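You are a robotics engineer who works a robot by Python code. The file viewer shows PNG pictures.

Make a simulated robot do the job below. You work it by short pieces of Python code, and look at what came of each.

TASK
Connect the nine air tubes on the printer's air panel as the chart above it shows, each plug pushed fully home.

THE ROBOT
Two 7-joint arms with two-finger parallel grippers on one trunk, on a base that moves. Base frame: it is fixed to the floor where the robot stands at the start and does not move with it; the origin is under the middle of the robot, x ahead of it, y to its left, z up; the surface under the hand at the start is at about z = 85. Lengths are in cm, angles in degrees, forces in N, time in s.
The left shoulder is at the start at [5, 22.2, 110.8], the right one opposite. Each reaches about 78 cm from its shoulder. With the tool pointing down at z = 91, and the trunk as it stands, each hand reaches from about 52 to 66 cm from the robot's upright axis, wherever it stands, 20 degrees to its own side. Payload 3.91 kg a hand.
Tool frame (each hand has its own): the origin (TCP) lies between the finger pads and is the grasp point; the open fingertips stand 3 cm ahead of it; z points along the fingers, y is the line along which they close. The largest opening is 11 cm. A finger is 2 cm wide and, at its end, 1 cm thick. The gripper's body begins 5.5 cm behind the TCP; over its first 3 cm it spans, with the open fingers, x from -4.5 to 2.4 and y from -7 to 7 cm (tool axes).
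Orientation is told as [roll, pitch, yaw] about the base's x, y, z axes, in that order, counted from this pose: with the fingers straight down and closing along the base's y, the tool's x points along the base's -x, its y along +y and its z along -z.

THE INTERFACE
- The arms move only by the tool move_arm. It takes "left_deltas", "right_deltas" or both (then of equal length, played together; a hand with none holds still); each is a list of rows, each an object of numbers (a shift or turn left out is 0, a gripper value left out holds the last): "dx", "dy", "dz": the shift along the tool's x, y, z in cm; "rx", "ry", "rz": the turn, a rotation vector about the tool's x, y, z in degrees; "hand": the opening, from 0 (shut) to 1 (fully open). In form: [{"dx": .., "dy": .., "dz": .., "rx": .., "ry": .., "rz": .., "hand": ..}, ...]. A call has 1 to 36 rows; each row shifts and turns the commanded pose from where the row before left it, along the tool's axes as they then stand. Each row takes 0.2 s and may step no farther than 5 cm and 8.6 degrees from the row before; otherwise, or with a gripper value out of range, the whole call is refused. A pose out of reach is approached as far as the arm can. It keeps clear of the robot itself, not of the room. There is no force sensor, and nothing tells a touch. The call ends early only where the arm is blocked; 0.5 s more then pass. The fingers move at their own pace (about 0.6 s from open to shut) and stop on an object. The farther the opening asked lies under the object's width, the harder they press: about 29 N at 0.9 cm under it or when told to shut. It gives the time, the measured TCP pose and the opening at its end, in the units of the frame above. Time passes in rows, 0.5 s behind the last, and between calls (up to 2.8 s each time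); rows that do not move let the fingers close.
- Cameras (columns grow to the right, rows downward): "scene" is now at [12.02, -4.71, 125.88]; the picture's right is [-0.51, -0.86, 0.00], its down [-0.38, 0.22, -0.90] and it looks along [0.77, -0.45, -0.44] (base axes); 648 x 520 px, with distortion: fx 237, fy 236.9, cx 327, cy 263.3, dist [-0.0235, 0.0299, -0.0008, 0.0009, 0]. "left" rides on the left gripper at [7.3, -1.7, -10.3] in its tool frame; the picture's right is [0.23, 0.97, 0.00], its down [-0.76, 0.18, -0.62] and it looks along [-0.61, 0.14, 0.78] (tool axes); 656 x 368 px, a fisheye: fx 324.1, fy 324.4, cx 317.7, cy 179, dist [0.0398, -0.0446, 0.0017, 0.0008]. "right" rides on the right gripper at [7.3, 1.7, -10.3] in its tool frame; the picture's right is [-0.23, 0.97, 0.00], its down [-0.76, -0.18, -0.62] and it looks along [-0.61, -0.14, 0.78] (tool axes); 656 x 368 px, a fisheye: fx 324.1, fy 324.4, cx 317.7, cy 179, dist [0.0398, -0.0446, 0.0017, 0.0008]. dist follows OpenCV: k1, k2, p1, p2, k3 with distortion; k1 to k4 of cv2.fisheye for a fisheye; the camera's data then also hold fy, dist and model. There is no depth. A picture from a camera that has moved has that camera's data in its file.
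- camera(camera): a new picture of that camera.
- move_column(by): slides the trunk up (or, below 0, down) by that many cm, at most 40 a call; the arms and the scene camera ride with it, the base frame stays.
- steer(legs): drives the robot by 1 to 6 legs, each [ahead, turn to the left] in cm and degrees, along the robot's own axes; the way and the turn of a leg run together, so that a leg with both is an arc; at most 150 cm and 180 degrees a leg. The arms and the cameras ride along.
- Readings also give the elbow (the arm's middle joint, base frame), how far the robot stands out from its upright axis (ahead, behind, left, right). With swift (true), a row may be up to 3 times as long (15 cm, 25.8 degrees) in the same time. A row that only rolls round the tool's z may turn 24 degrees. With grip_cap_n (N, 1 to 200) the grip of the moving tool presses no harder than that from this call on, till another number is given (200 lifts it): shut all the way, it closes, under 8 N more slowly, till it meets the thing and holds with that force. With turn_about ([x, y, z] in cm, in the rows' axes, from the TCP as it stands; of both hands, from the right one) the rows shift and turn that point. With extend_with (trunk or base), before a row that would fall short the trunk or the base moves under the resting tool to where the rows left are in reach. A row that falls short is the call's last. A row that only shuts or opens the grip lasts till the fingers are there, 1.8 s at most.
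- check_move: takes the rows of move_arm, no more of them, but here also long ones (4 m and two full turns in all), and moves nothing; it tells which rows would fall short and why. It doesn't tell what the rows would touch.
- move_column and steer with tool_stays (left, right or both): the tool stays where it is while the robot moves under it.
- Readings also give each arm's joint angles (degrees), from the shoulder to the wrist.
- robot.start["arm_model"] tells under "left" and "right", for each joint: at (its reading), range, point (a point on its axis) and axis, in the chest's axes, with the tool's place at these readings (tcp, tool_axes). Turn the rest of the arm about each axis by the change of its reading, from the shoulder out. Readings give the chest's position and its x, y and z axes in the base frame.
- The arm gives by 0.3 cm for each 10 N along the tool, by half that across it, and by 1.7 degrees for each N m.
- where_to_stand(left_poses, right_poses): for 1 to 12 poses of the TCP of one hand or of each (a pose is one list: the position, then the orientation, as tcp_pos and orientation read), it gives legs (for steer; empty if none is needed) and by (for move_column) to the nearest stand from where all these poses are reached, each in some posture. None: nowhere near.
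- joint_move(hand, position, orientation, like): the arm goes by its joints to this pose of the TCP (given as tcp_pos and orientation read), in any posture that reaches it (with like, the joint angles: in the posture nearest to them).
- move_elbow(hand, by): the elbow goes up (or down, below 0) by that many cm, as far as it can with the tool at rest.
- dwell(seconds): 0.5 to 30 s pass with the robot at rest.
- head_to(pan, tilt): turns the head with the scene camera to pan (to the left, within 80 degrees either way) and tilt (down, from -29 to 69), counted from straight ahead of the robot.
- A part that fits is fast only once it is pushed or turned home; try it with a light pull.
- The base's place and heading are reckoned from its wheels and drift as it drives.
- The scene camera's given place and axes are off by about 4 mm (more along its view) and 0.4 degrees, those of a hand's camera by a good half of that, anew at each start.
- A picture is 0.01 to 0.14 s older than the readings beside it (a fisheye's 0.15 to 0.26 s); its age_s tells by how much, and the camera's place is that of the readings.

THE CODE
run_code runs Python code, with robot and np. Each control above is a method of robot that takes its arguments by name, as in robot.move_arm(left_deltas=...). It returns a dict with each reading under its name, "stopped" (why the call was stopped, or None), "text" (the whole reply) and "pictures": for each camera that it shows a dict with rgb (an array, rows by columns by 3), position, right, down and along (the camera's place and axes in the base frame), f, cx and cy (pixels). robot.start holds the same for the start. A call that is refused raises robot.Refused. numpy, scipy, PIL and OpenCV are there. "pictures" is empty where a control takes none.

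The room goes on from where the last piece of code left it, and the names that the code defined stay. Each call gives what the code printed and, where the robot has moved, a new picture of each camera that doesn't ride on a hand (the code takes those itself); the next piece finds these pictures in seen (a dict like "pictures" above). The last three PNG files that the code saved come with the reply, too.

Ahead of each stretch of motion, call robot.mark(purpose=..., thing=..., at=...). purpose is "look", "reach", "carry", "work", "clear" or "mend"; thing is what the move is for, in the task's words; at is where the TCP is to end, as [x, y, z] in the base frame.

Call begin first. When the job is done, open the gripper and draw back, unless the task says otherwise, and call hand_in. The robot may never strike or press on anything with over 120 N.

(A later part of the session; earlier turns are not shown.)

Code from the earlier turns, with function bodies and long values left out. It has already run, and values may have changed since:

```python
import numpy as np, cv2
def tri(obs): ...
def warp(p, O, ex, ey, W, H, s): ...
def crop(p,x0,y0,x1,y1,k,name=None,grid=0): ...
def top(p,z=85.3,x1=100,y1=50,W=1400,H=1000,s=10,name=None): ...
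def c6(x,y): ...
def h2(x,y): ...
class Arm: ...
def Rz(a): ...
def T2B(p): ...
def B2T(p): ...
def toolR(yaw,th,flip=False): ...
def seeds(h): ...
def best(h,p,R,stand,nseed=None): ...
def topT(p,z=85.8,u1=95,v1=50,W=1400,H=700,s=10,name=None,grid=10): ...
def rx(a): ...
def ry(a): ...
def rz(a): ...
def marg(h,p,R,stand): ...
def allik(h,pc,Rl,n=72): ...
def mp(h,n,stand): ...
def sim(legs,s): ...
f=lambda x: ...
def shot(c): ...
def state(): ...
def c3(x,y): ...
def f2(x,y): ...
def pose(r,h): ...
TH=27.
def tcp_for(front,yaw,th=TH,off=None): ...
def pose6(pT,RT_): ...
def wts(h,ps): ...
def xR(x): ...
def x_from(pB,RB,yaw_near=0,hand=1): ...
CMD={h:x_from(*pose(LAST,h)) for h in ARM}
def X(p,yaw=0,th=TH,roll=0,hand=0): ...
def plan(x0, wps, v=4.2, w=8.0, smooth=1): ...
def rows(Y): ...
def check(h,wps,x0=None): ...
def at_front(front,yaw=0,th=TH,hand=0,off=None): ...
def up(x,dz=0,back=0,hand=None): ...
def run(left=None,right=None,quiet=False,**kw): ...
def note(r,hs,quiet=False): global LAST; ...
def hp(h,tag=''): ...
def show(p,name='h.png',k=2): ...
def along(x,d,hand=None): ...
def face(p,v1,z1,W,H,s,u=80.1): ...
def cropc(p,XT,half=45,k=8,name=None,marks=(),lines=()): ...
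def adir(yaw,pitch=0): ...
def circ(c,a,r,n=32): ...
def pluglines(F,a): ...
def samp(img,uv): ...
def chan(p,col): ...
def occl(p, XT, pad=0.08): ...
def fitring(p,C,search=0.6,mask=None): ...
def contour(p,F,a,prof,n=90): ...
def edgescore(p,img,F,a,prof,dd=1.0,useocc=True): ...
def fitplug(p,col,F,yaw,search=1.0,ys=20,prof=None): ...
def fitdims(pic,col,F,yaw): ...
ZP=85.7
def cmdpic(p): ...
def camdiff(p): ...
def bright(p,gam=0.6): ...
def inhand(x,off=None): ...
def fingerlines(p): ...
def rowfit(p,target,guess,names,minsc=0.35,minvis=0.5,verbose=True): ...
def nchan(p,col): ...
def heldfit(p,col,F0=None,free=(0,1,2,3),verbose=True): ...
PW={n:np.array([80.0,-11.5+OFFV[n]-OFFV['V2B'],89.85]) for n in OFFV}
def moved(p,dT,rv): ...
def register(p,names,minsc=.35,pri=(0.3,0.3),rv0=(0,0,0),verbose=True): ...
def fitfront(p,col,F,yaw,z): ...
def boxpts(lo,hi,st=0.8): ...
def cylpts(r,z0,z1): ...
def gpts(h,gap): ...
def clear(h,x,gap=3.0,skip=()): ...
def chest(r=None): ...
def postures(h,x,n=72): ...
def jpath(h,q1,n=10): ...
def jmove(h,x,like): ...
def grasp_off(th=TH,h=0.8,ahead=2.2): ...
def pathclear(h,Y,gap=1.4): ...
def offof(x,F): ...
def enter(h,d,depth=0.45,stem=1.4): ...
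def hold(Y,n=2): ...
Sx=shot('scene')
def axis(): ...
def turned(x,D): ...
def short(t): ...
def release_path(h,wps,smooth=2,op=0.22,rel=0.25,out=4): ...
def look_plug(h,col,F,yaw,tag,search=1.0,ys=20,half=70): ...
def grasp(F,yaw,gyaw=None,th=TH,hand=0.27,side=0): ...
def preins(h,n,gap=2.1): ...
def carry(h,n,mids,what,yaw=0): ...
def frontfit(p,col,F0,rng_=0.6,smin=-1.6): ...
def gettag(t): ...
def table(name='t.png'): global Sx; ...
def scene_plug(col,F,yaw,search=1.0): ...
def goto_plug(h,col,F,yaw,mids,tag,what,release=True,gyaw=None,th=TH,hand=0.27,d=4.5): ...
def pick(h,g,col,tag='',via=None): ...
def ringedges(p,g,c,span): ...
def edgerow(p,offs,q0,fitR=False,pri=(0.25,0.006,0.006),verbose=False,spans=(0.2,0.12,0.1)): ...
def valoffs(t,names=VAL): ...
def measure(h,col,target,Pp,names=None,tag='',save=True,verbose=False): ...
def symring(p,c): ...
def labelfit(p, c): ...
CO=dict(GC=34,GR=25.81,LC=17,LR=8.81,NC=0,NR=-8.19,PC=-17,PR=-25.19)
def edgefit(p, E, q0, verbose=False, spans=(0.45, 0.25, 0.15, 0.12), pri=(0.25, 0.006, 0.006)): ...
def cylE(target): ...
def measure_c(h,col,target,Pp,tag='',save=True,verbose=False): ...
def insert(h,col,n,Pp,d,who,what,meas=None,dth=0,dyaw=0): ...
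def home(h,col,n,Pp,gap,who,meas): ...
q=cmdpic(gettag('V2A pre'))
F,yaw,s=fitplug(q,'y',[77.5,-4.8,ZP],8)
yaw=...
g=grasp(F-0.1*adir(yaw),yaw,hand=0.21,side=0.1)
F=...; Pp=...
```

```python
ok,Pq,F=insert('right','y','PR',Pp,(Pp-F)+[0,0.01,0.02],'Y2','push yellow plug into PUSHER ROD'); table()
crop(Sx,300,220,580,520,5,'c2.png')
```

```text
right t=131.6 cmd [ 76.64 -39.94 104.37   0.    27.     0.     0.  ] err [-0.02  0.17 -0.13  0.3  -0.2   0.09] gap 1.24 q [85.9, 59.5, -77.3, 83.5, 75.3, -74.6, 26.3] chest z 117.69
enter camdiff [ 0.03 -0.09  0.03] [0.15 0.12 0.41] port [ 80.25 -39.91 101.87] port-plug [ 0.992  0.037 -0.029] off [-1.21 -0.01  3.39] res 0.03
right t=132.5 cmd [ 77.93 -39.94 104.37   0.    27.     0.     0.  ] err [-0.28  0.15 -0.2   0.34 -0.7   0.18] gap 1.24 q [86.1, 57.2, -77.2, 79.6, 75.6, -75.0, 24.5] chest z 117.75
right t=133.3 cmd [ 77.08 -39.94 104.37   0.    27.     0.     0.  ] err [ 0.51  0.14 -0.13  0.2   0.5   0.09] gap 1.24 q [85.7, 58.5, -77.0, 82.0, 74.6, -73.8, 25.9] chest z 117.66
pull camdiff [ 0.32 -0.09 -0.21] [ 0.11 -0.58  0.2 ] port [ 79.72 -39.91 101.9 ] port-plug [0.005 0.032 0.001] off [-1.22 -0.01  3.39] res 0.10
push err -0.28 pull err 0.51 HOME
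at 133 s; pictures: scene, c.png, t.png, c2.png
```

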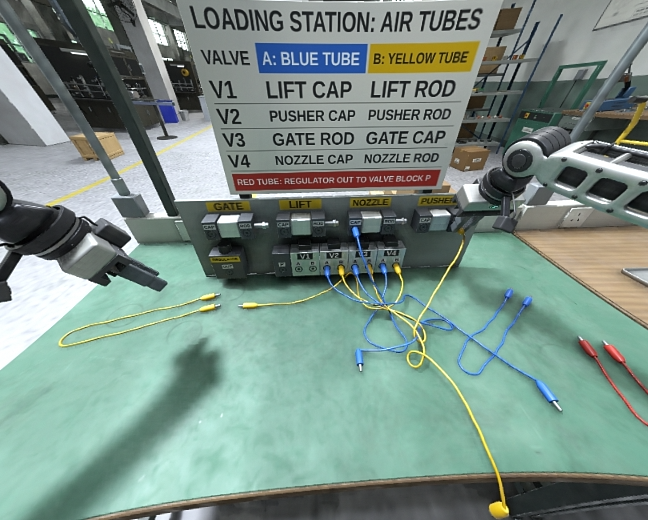

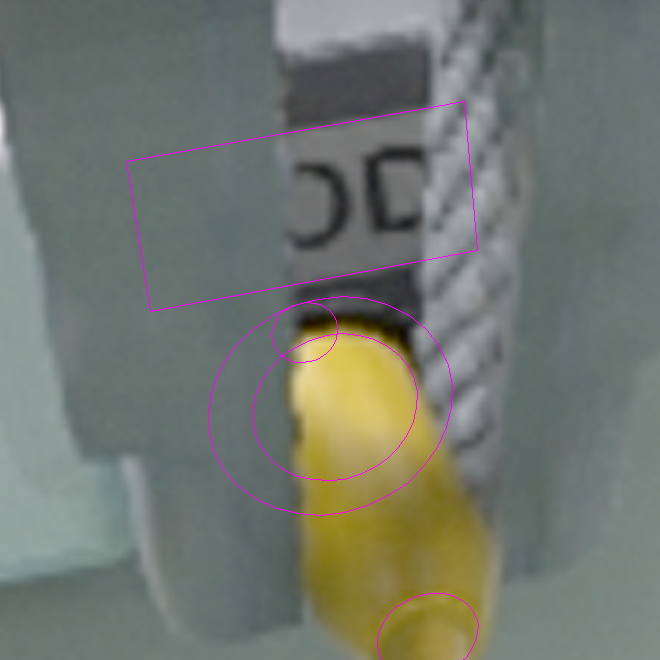

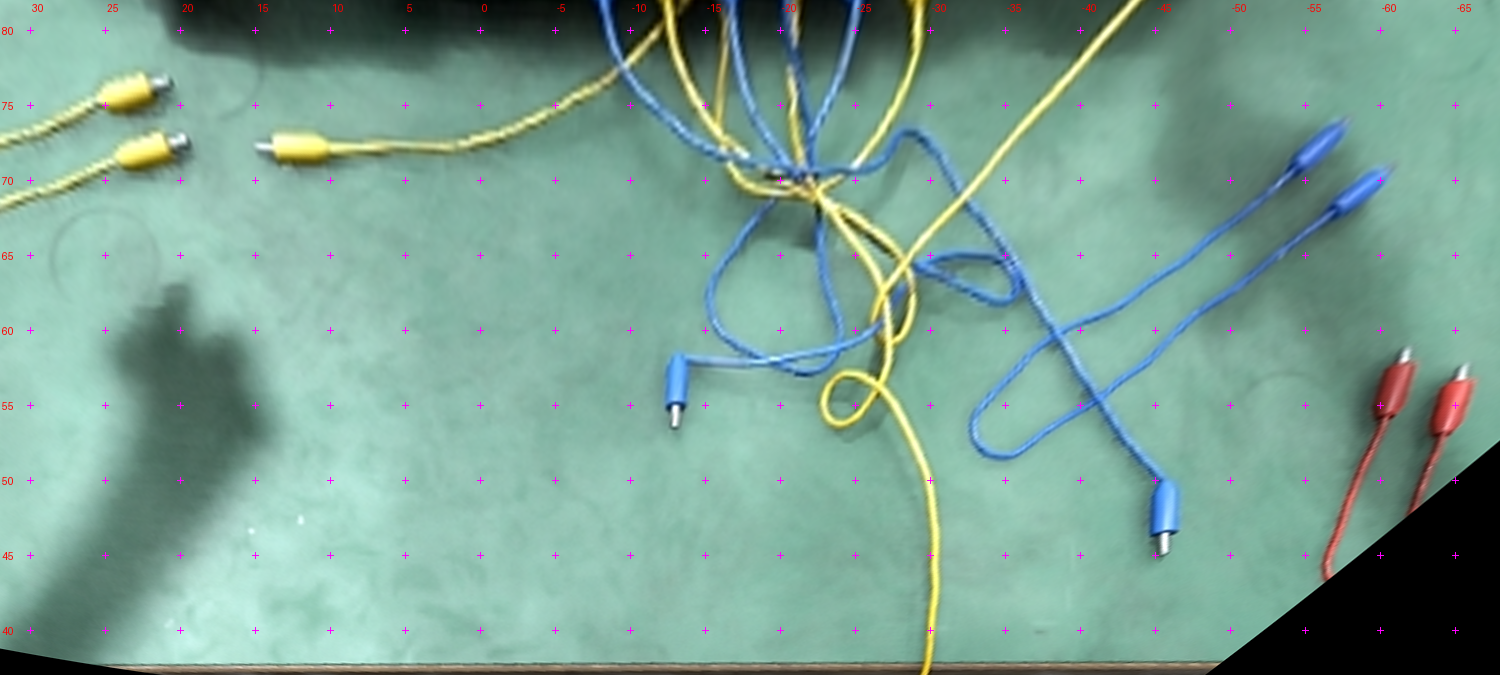

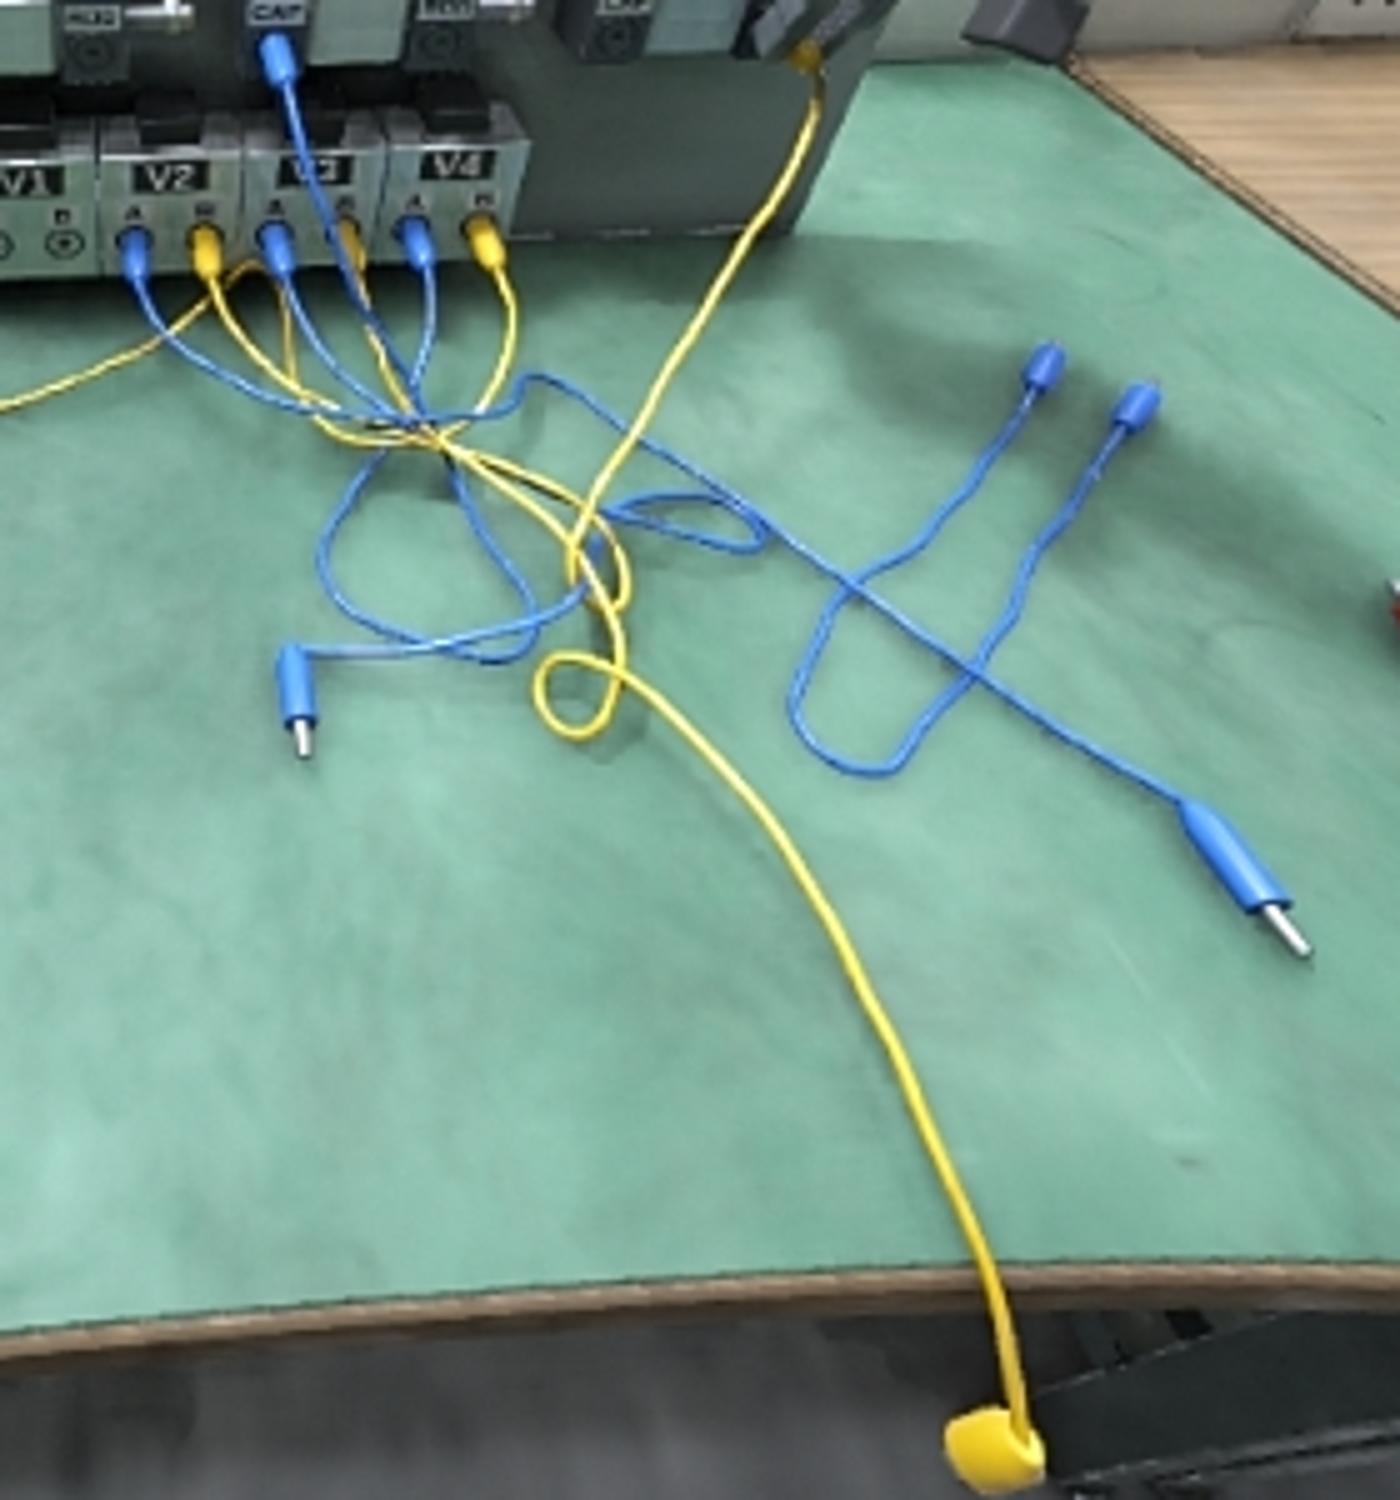

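```python
F,yaw=scene_plug('b',[46.6,-45.5],178); F=F+[-0.6,0.3,0]
F,yaw=goto_plug('right','b',F,yaw,[X([66,-42,108],35,TH,0,.25),X([55,-44,101],135,TH,0,.3)],'B3b',"free end of V2 A's blue tube",hand=0.3)
```

```text
scene [ 46.69 -45.62  85.85] 178.4 6.1
30 (2.78, 'PR', 0) 26 rows: every row is in reach
right t=140.0 cmd [ 50.8  -45.45  92.08 178.36  27.     0.     0.3 ] err [ 0.08  0.07 -0.08 -0.1   0.2  -0.18] gap 3.24 q [70.8, 77.9, -83.8, 98.2, 95.7, -102.7, -155.1] chest z 117.66
plug [ 45.91 -45.32  85.7 ] 177.0 5.18 camdiff (array([-0.08,  0.09,  0.17]), array([ 0.2 ,  0.07, -0.14]))
at 140 s; pictures: scene, h.png, c.png
```

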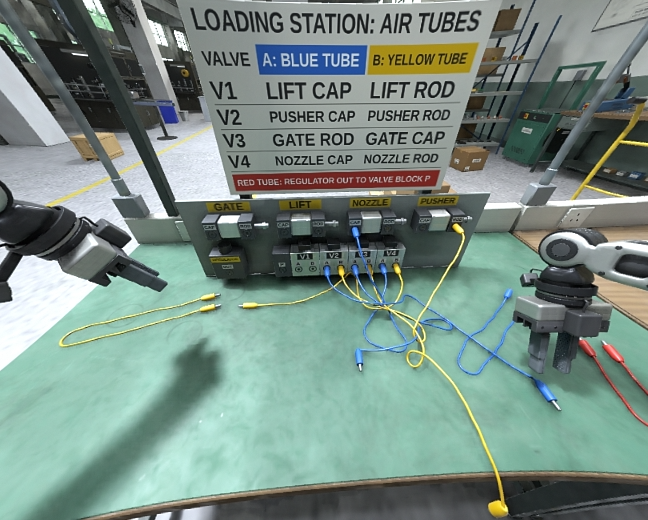

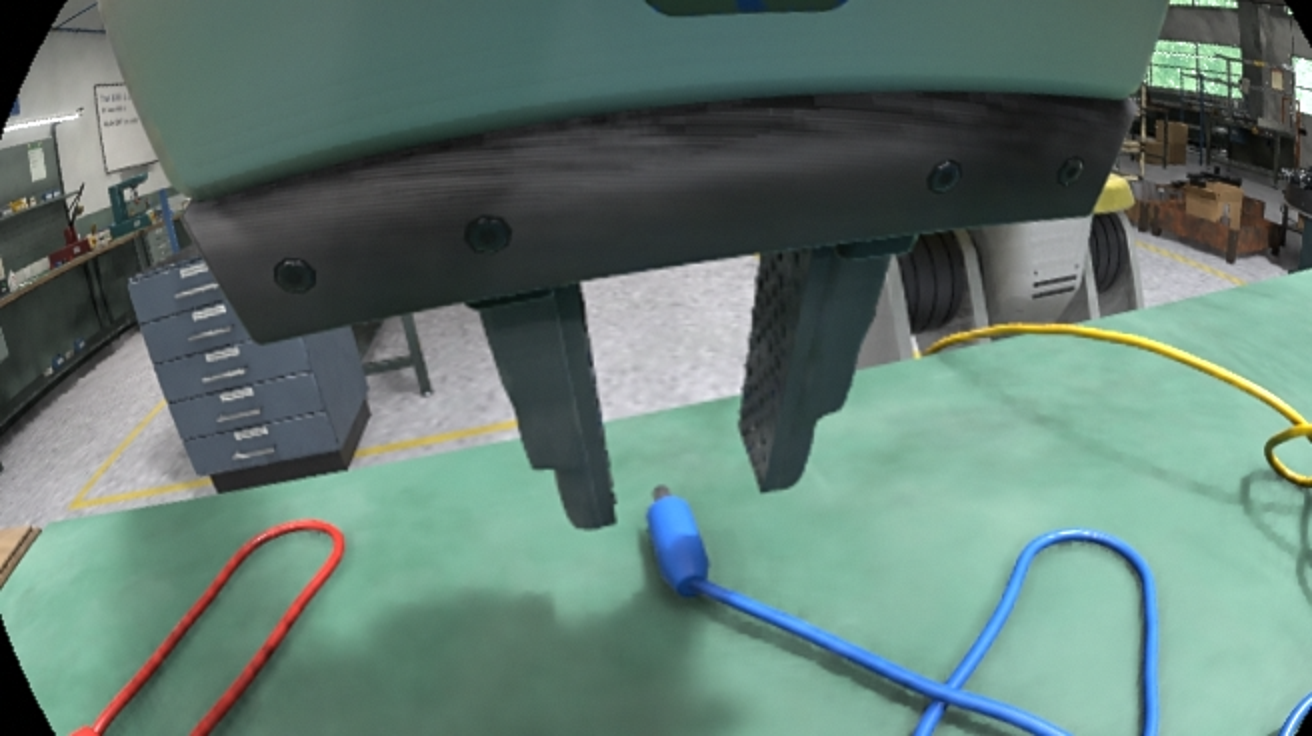

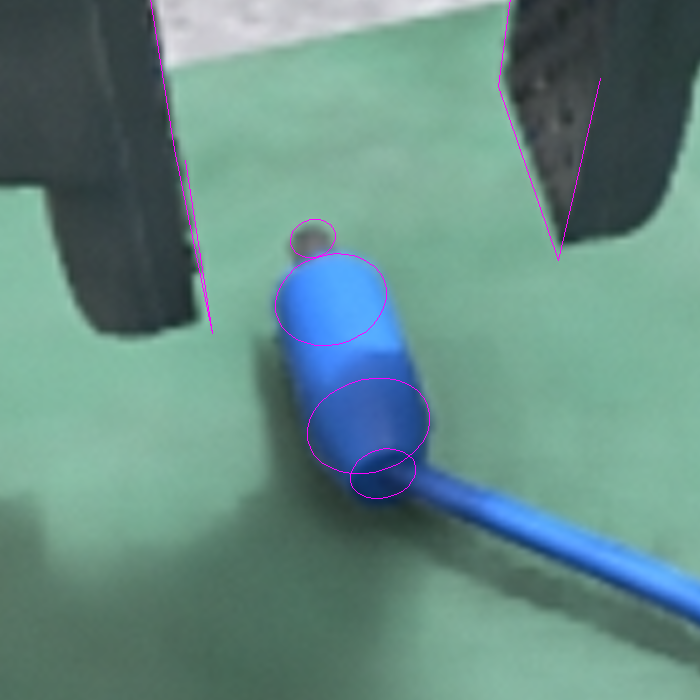

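```python
for n in CO: PW[n]=np.array([80.15,-14.65+CO[n],101.85])
g=grasp(F,yaw,hand=0.3)
if pick('right',g,'b','B3b'):
    x=CMD['right']; w1=up(x,5,2); w1[3]-=8
    if carry('right','PC',[(w1,3),X([54,-42,101],120),X([62,-35,106],45),X([70,-32,106],5)],'blue plug to PUSHER CAP'):
        p,Pp,F=measure_c('right','b','PC',PW['PC'],tag='pre',verbose=True); show(p)
```

```text
right t=141.5 cmd [ 48.58 -45.46  88.07 177.04  27.     0.     0.  ] err [ 0.05  0.06  0.05  0.16  0.1  -0.09] gap 1.26 q [65.4, 79.5, -86.1, 100.2, 93.8, -95.3, -154.3] chest z 117.66
camdiff [0.06 0.22 0.18] [-0.04  0.04  0.11]
OFF [-1.59 -0.01  3.58] along 0.38 ok True
28 (2.79, 'cylPu', 27) 26 rows: every row is in reach
right t=147.5 cmd [ 75.   -31.64 104.32   0.    27.     0.     0.  ] err [ 0.01  0.05 -0.27 -0.1   0.1  -0.09] gap 1.2 q [85.9, 54.1, -78.3, 93.4, 70.2, -78.2, 41.8] chest z 117.83
{np.str_('GC'): 0, np.str_('GR'): 0, np.str_('LC'): 0, np.str_('LR'): 0, np.str_('NC'): 36, np.str_('NR'): 36, np.str_('PC'): 5, np.str_('PR'): 28} med 0.39 yaw -0.01 slope 0.01
pre camdiff [ 0.25  0.04 -0.15] [ 0.   -0.04 -0.05] port [ 80.03 -31.72 101.92] port-plug [ 2.141 -0.086  0.071] off [-1.45  0.    3.51] res 0.10
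at 148 s; pictures: scene, g.png, c.png, h.png
```

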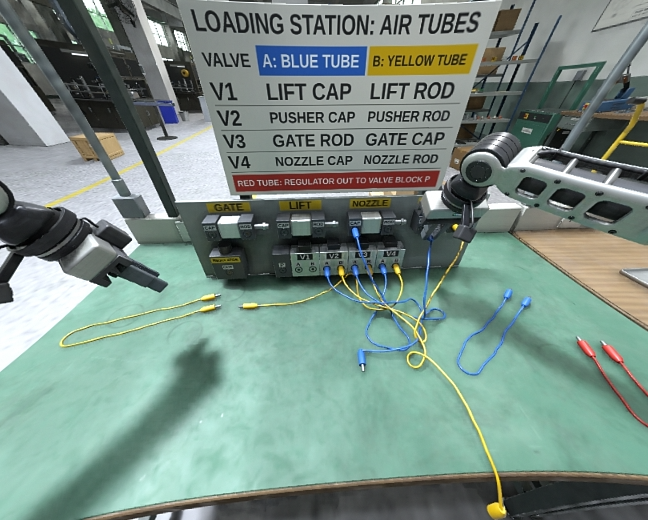

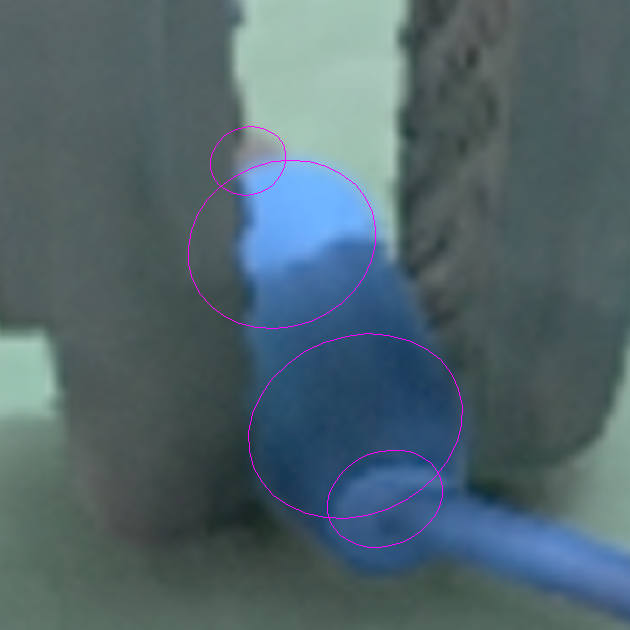

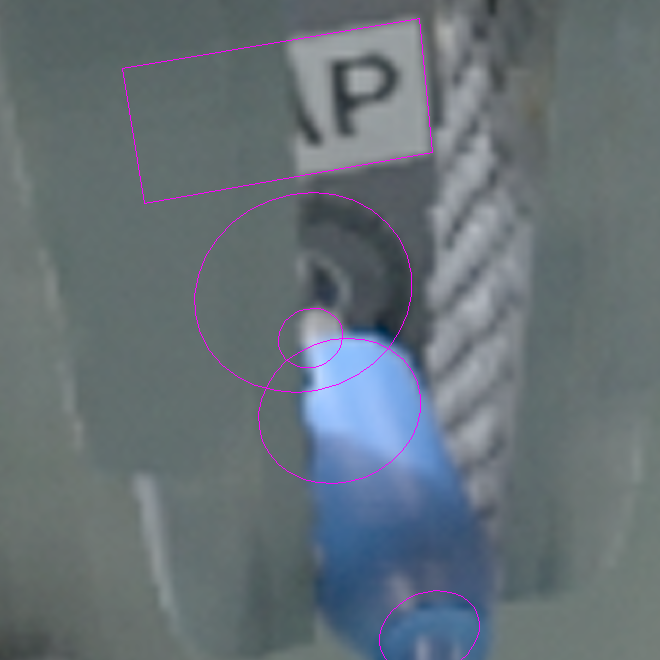

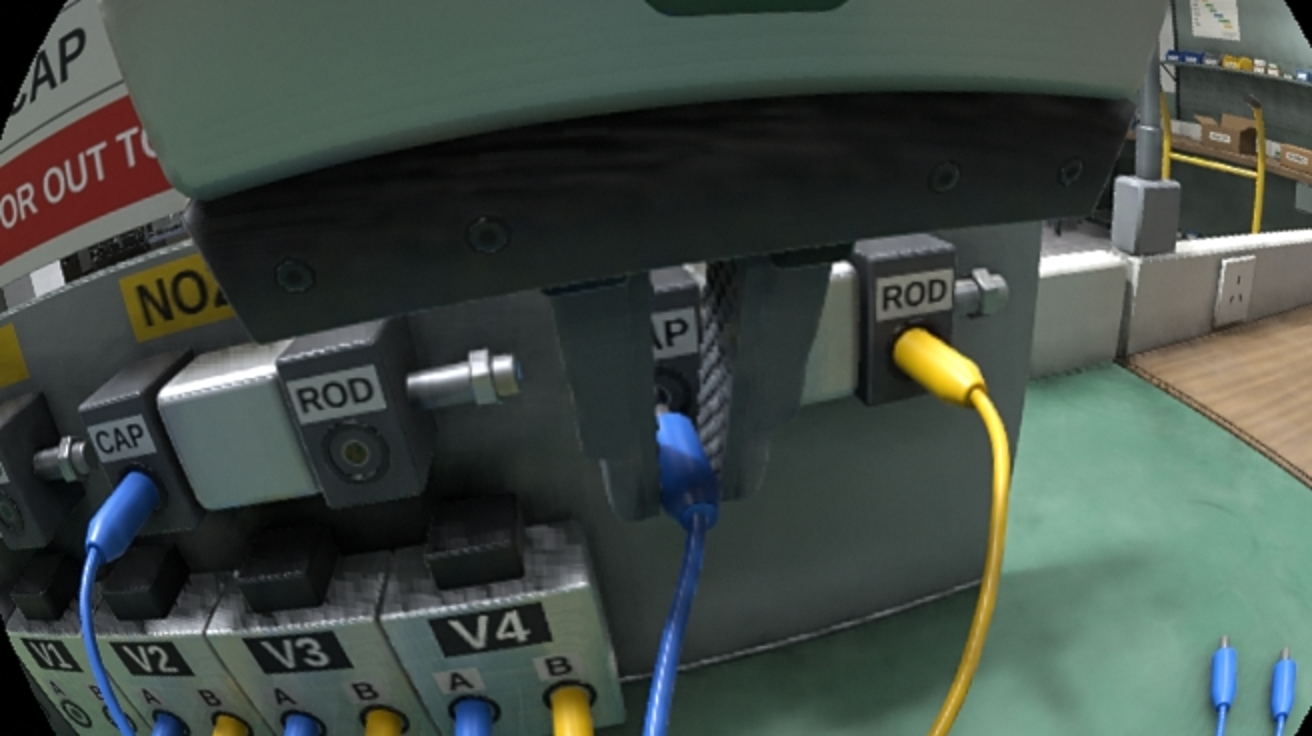

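```python
ok,Pq,F=insert('right','b','PC',Pp,(Pp-F)+[0,0.0,0.01],'B3','push blue plug into PUSHER CAP'); table()
crop(Sx,230,220,480,390,6,'c2.png')
```

```text
right t=149.1 cmd [ 76.34 -31.73 104.4    0.    27.     0.     0.  ] err [-0.02  0.2  -0.13 -0.05 -0.4   0.  ] gap 1.23 q [86.1, 52.1, -78.1, 89.3, 70.7, -78.2, 39.6] chest z 117.83
enter camdiff [0.06 0.01 0.03] [0.09 0.47 0.04] port [ 80.2  -31.74 101.98] port-plug [ 0.969 -0.019  0.045] off [-1.45  0.01  3.51] res 0.10
right t=150.1 cmd [ 77.61 -31.73 104.4    0.    27.     0.     0.  ] err [-0.3   0.26 -0.13  0.05 -1.    0.  ] gap 1.23 q [86.3, 50.2, -77.9, 85.8, 71.1, -78.3, 37.9] chest z 117.75
right t=150.8 cmd [ 76.76 -31.73 104.4    0.    27.     0.     0.  ] err [ 0.45  0.11 -0.26  0.15  0.4   0.  ] gap 1.23 q [85.8, 51.3, -77.7, 87.9, 70.0, -77.3, 38.9] chest z 117.71
pull camdiff [ 0.55 -0.05 -0.18] [ 0.05 -0.29  0.19] port [ 79.73 -31.74 101.97] port-plug [ 0.075 -0.017  0.035] off [-1.45  0.01  3.51] res 0.10
push err -0.30 pull err 0.45 HOME
at 151 s; pictures: scene, c.png, t.png, c2.png
```

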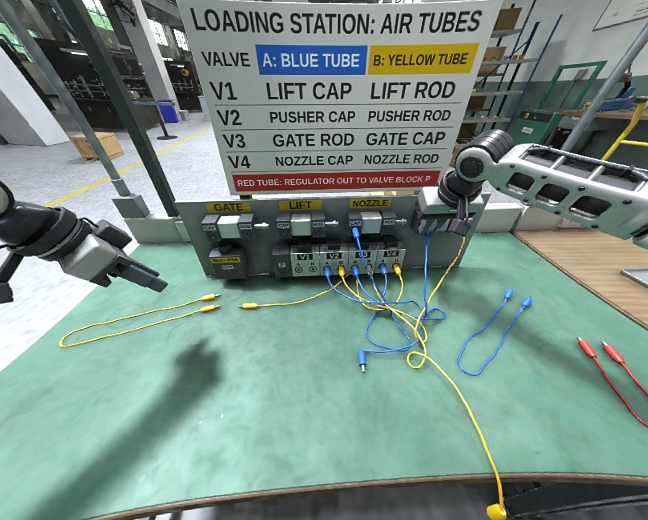

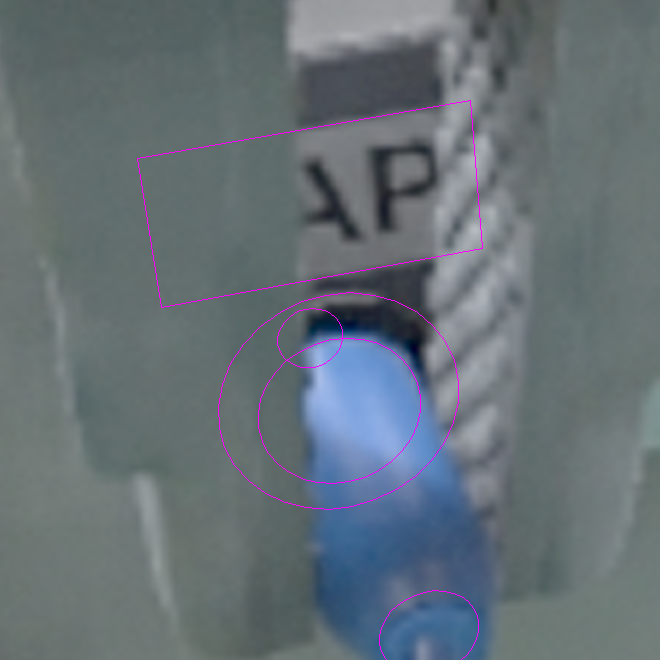

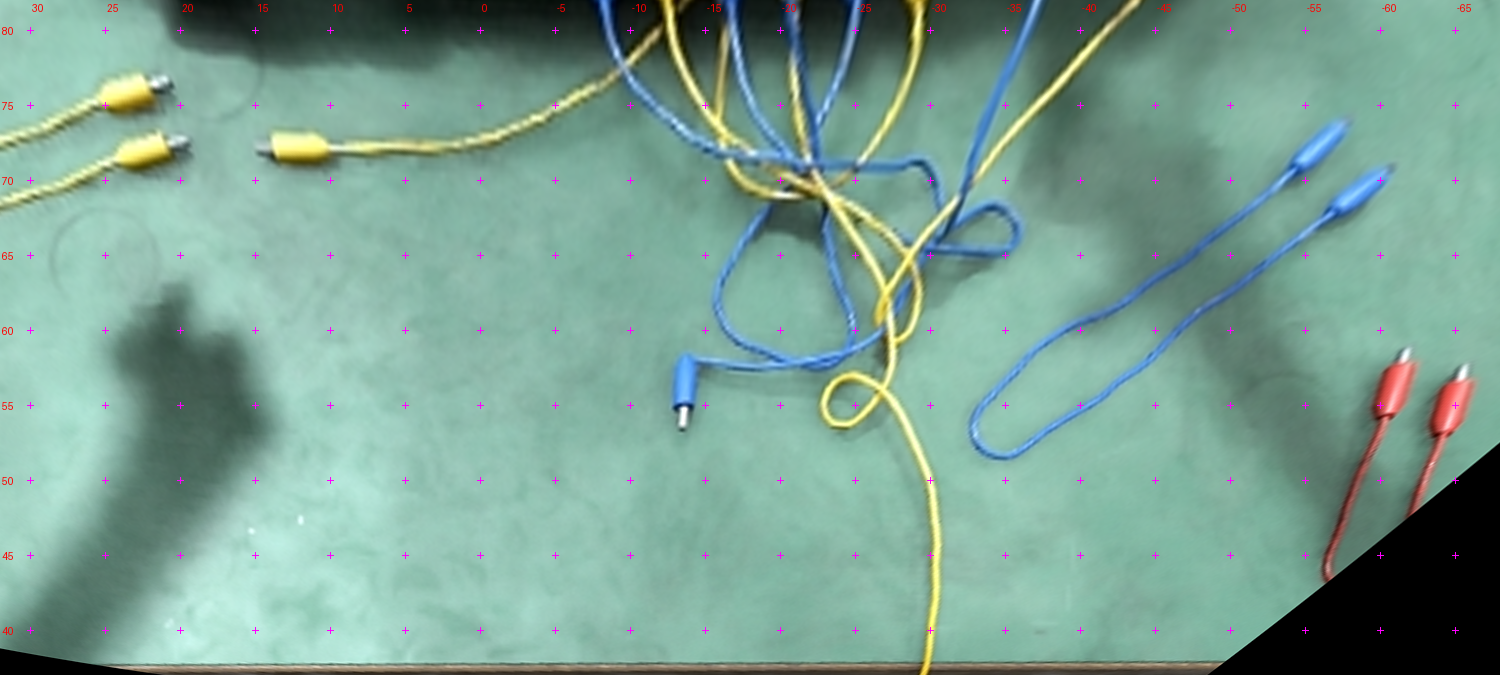

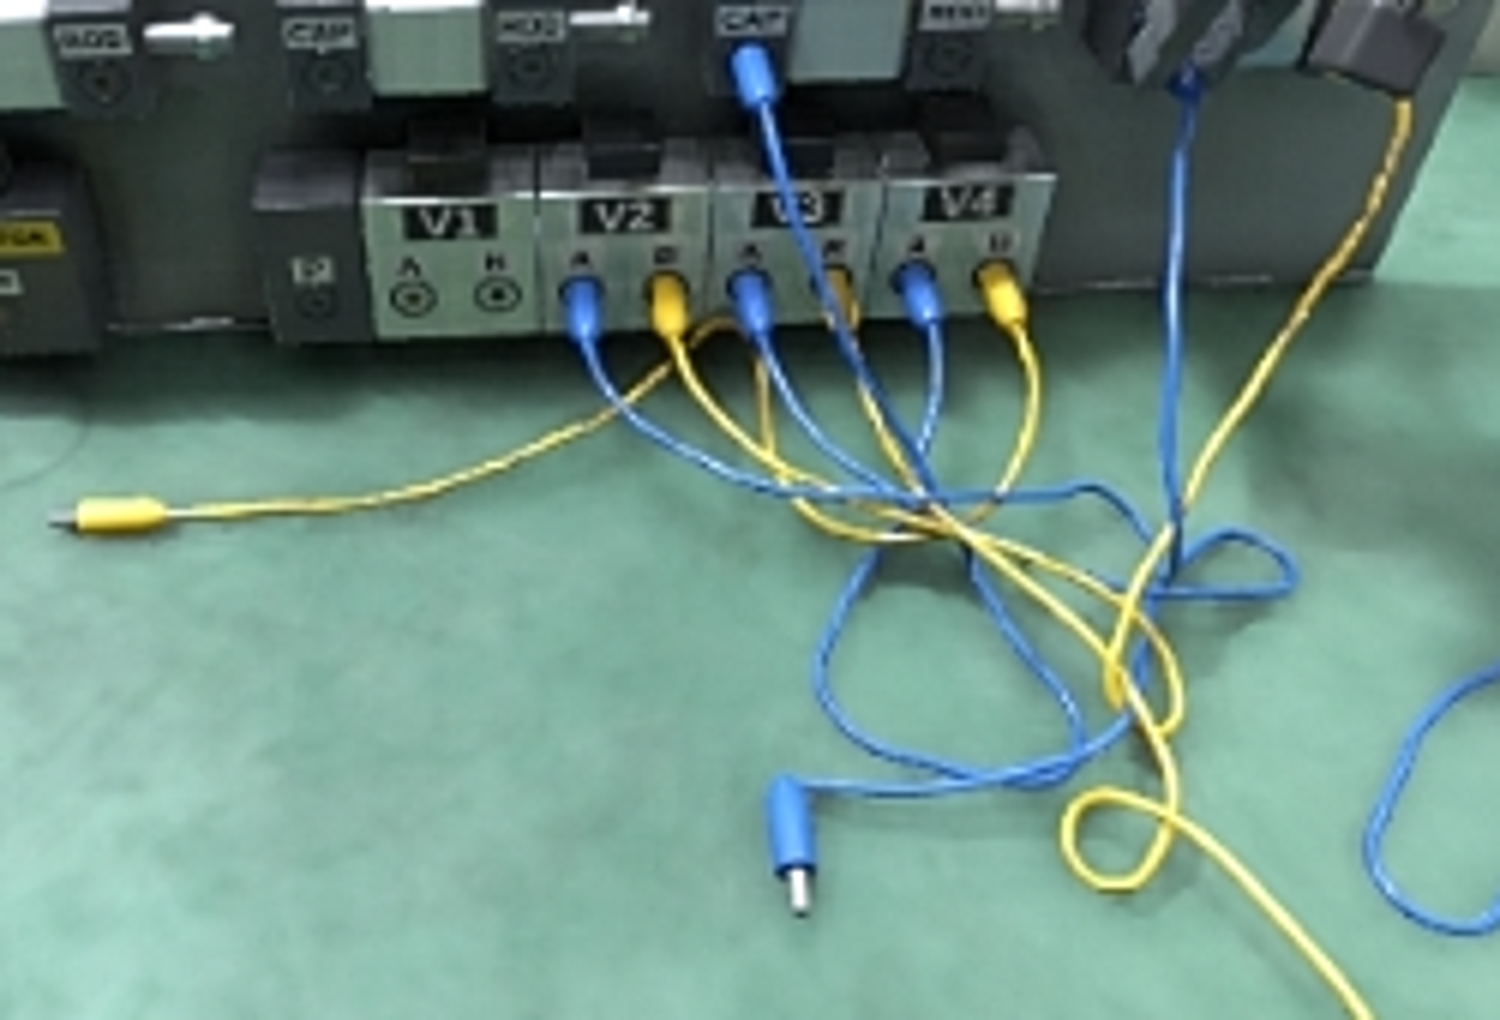

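```python
F,yaw=scene_plug('y',[72.2,13.3],90); F=F+[-0.25,0.3,0]
F,yaw=goto_plug('right','y',F,yaw,[X([66,-24,109],10,TH,0,.25),X([66,-3,103],65,TH,0,.3)],'Y4b',"free end of V4 B's yellow tube",hand=0.3)
```

```text
scene [72.06 13.47 85.85] 88.9 6.6
21 (2.76, 'cylG', 15) 17 rows: every row is in reach
right t=155.8 cmd [71.72  9.05 92.08 88.9  27.    0.    0.3 ] err [ 0.06  0.07 -0.05  0.01 -0.1  -0.09] gap 3.23 q [75.8, -5.4, -79.8, 44.3, 89.5, -66.7, -41.7] chest z 117.51
plug [71.64 13.83 85.7 ] 90.3 7.23 camdiff (array([0.32, 0.15, 0.14]), array([ 0.12,  0.01, -0.02]))
at 156 s; pictures: scene, h.png, c.png
```

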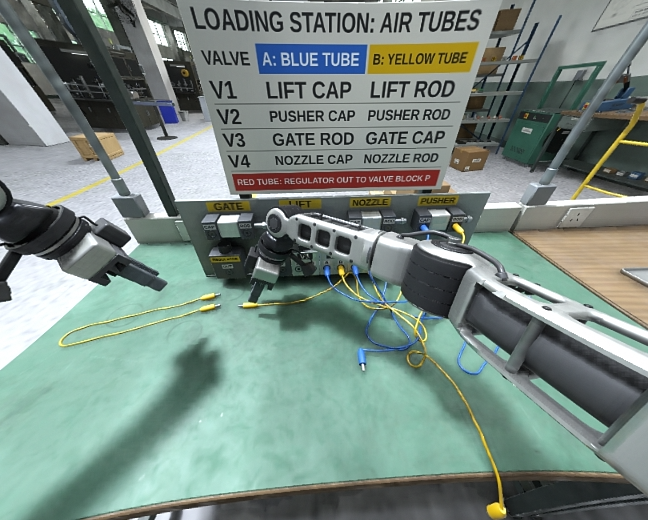

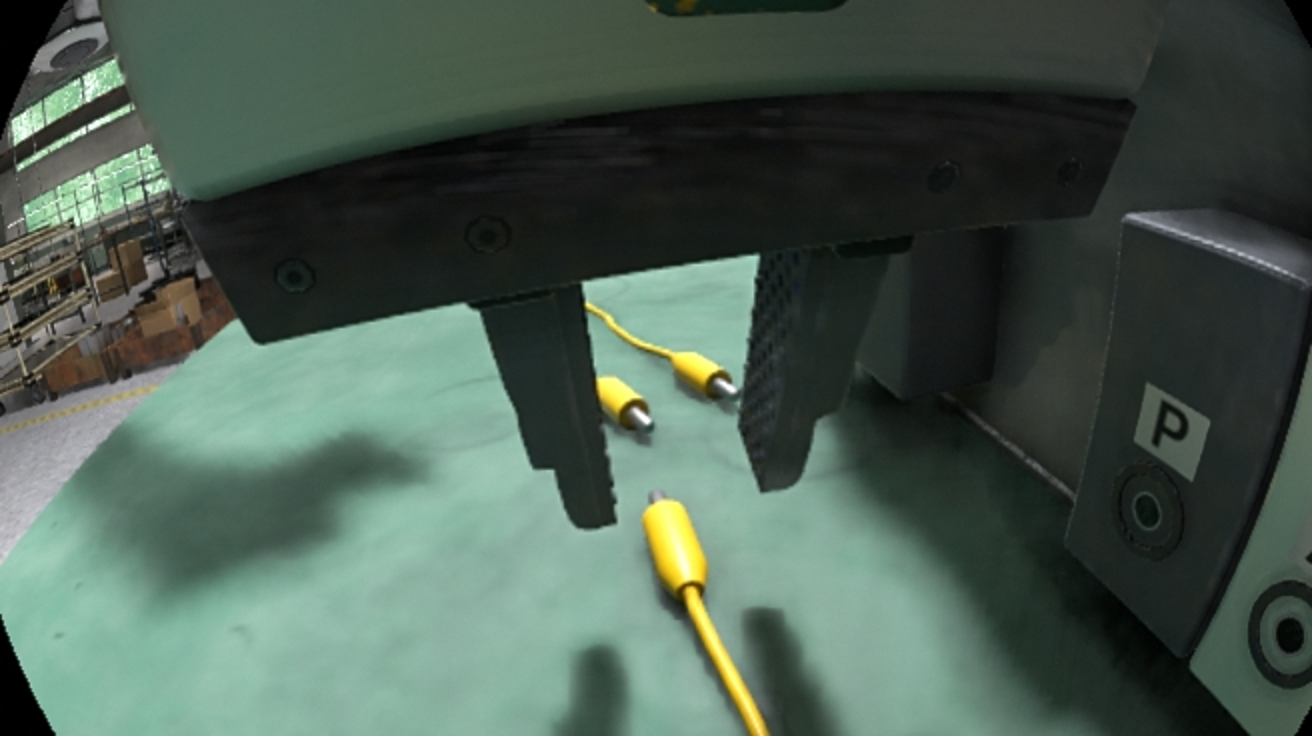

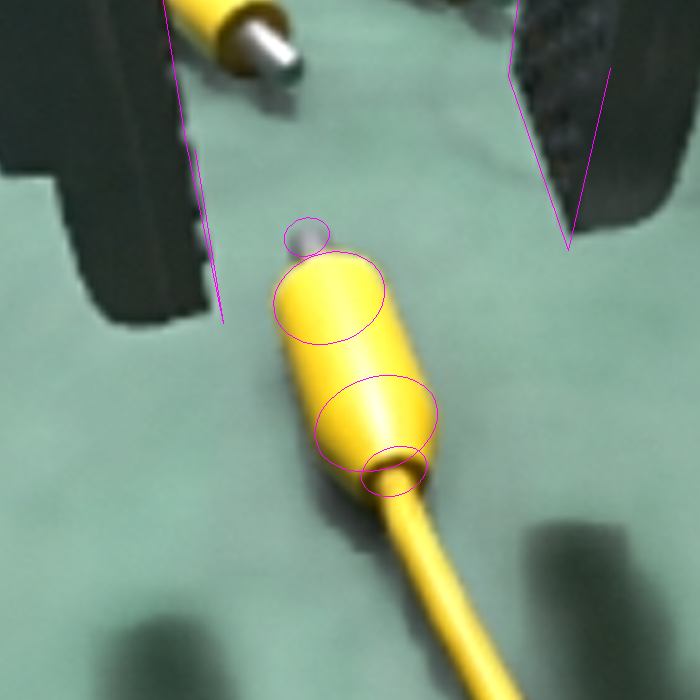

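```python
g=grasp(F+0.1*adir(yaw),yaw,hand=0.3)
if pick('right',g,'y','Y4b'):
    x=CMD['right']; w1=along(x,-5); w1[0]-=1; w1[3]-=5
    if carry('right','NR',[(w1,3),X([65,-3,101],45),X([65,-15,106],10),X([70,-22.5,106],2)],'yellow plug to NOZZLE ROD'):
        p,Pp,F=measure_c('right','y','NR',PW['NR'],tag='pre',verbose=True); show(p)
```

```text
right t=157.3 cmd [71.65 11.26 88.07 90.35 27.    0.    0.  ] err [-0.01  0.09  0.13 -0.1   0.1   0.  ] gap 1.25 q [72.6, -14.2, -79.0, 29.1, 89.3, -64.3, -50.8] chest z 117.63
camdiff [0.26 0.04 0.14] [ 0.01  0.07 -0.01]
OFF [-1.22  0.01  3.39] along -0.04 ok True
19 (2.37, 'cylN', 18) 17 rows: every row is in reach
right t=161.4 cmd [ 75.42 -22.85 104.32   0.    27.     0.     0.  ] err [-0.13  0.16 -0.06  0.25  0.    0.  ] gap 1.25 q [85.9, 42.4, -79.0, 93.2, 65.9, -81.7, 52.6] chest z 118.39
{np.str_('GC'): 0, np.str_('GR'): 0, np.str_('LC'): 0, np.str_('LR'): 36, np.str_('NC'): 36, np.str_('NR'): 5, np.str_('PC'): 36, np.str_('PR'): 32} med 0.37 yaw -0.27 slope -0.06
pre camdiff [-0.06 -0.11 -0.07] [ 0.05 -0.11  0.15] port [ 80.28 -22.87 101.82] port-plug [ 2.288 -0.04  -0.033] off [-1.17  0.02  3.36] res 0.20
at 161 s; pictures: scene, g.png, c.png, h.png
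```

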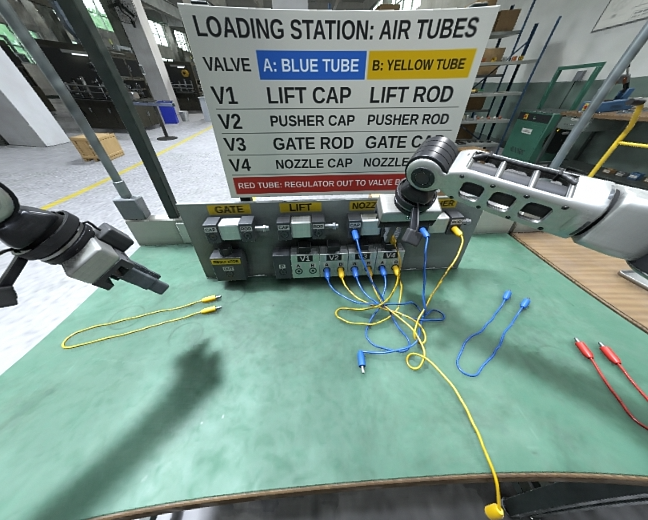

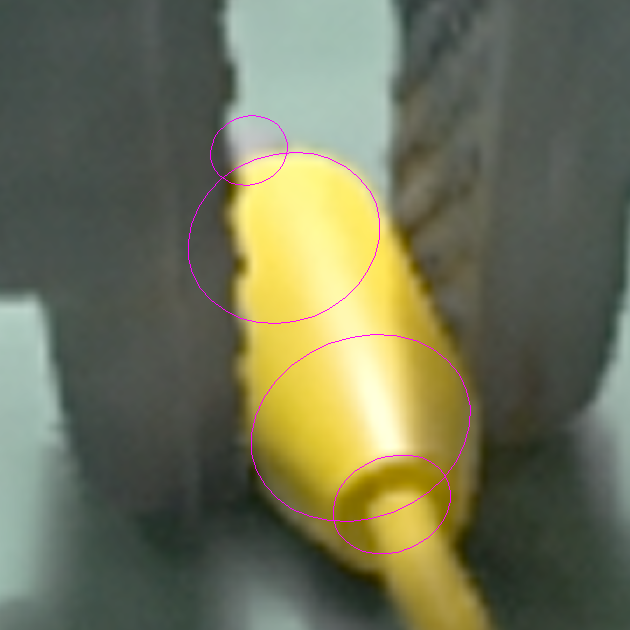

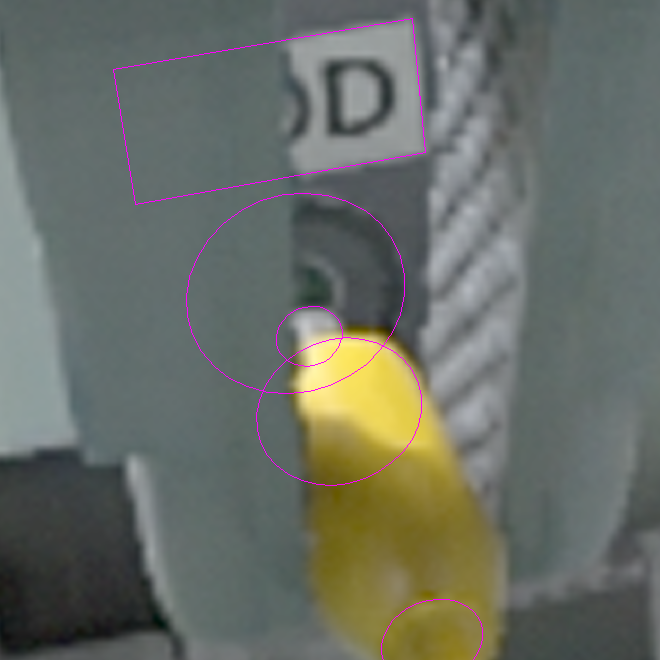

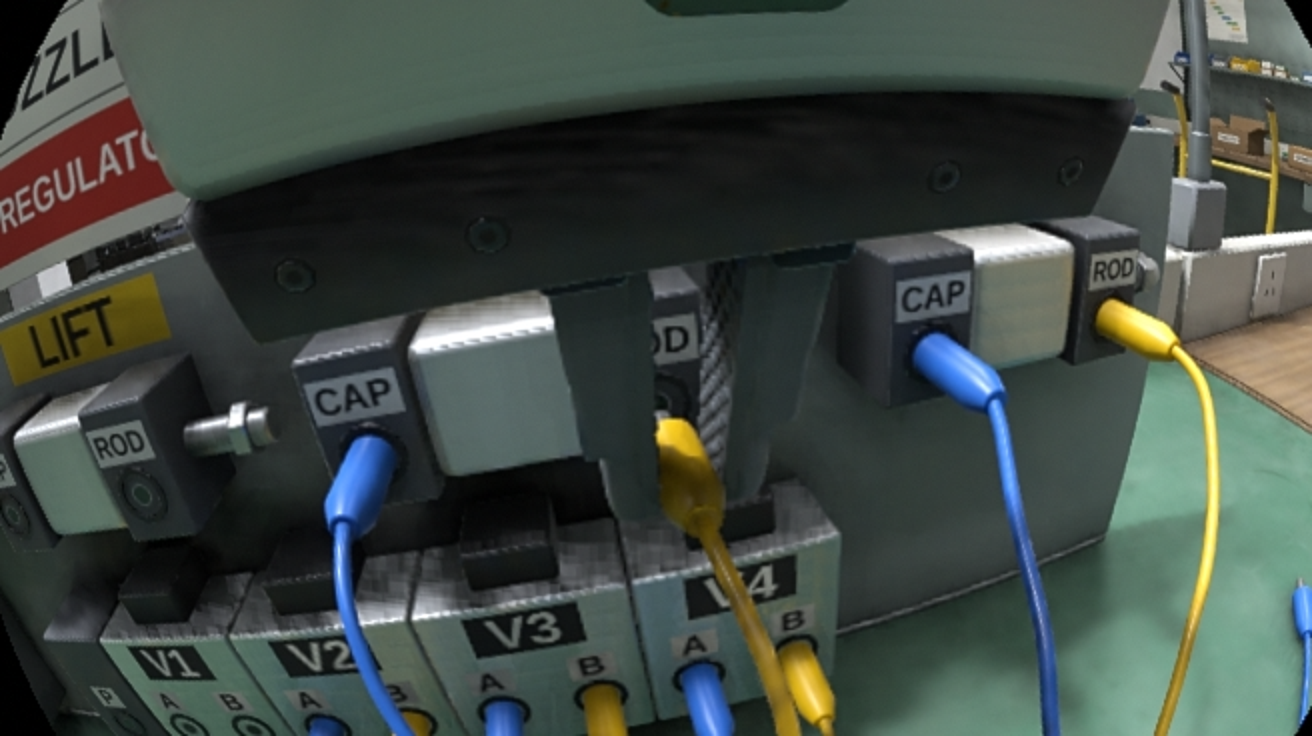

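```python
ok,Pq,F=insert('right','y','NR',Pp,(Pp-F)+[0,0.0,0.04],'Y4','push yellow plug into NOZZLE ROD'); table()
crop(Sx,280,220,480,390,7,'c2.png')
```

```text
right t=162.7 cmd [ 76.91 -22.89 104.32   0.    27.     0.     0.  ] err [-0.16  0.19 -0.11  0.3  -0.2   0.09] gap 1.25 q [86.0, 40.3, -78.8, 88.4, 66.3, -81.0, 49.8] chest z 118.38
enter camdiff [-0.12 -0.09  0.08] [0.05 0.21 0.22] port [ 80.29 -22.83 101.85] port-plug [ 0.812  0.049 -0.009] off [-1.17  0.01  3.37] res 0.11
right t=163.6 cmd [ 78.02 -22.89 104.32   0.    27.     0.     0.  ] err [-0.31  0.11 -0.02  0.16 -0.8  -0.18] gap 1.25 q [86.1, 38.8, -78.6, 85.1, 66.8, -81.0, 48.0] chest z 118.36
right t=164.3 cmd [ 77.17 -22.89 104.32   0.    27.     0.     0.  ] err [ 0.4   0.   -0.15  0.2   0.4   0.09] gap 1.25 q [85.7, 39.9, -78.5, 87.2, 65.6, -80.2, 49.2] chest z 118.43
pull camdiff [ 0.32  0.   -0.17] [ 0.18 -0.46  0.19] port [ 79.75 -22.83 101.86] port-plug [0.001 0.049 0.008] off [-1.17  0.    3.37] res 0.11
push err -0.31 pull err 0.40 HOME
at 164 s; pictures: scene, c.png, t.png, c2.png
```

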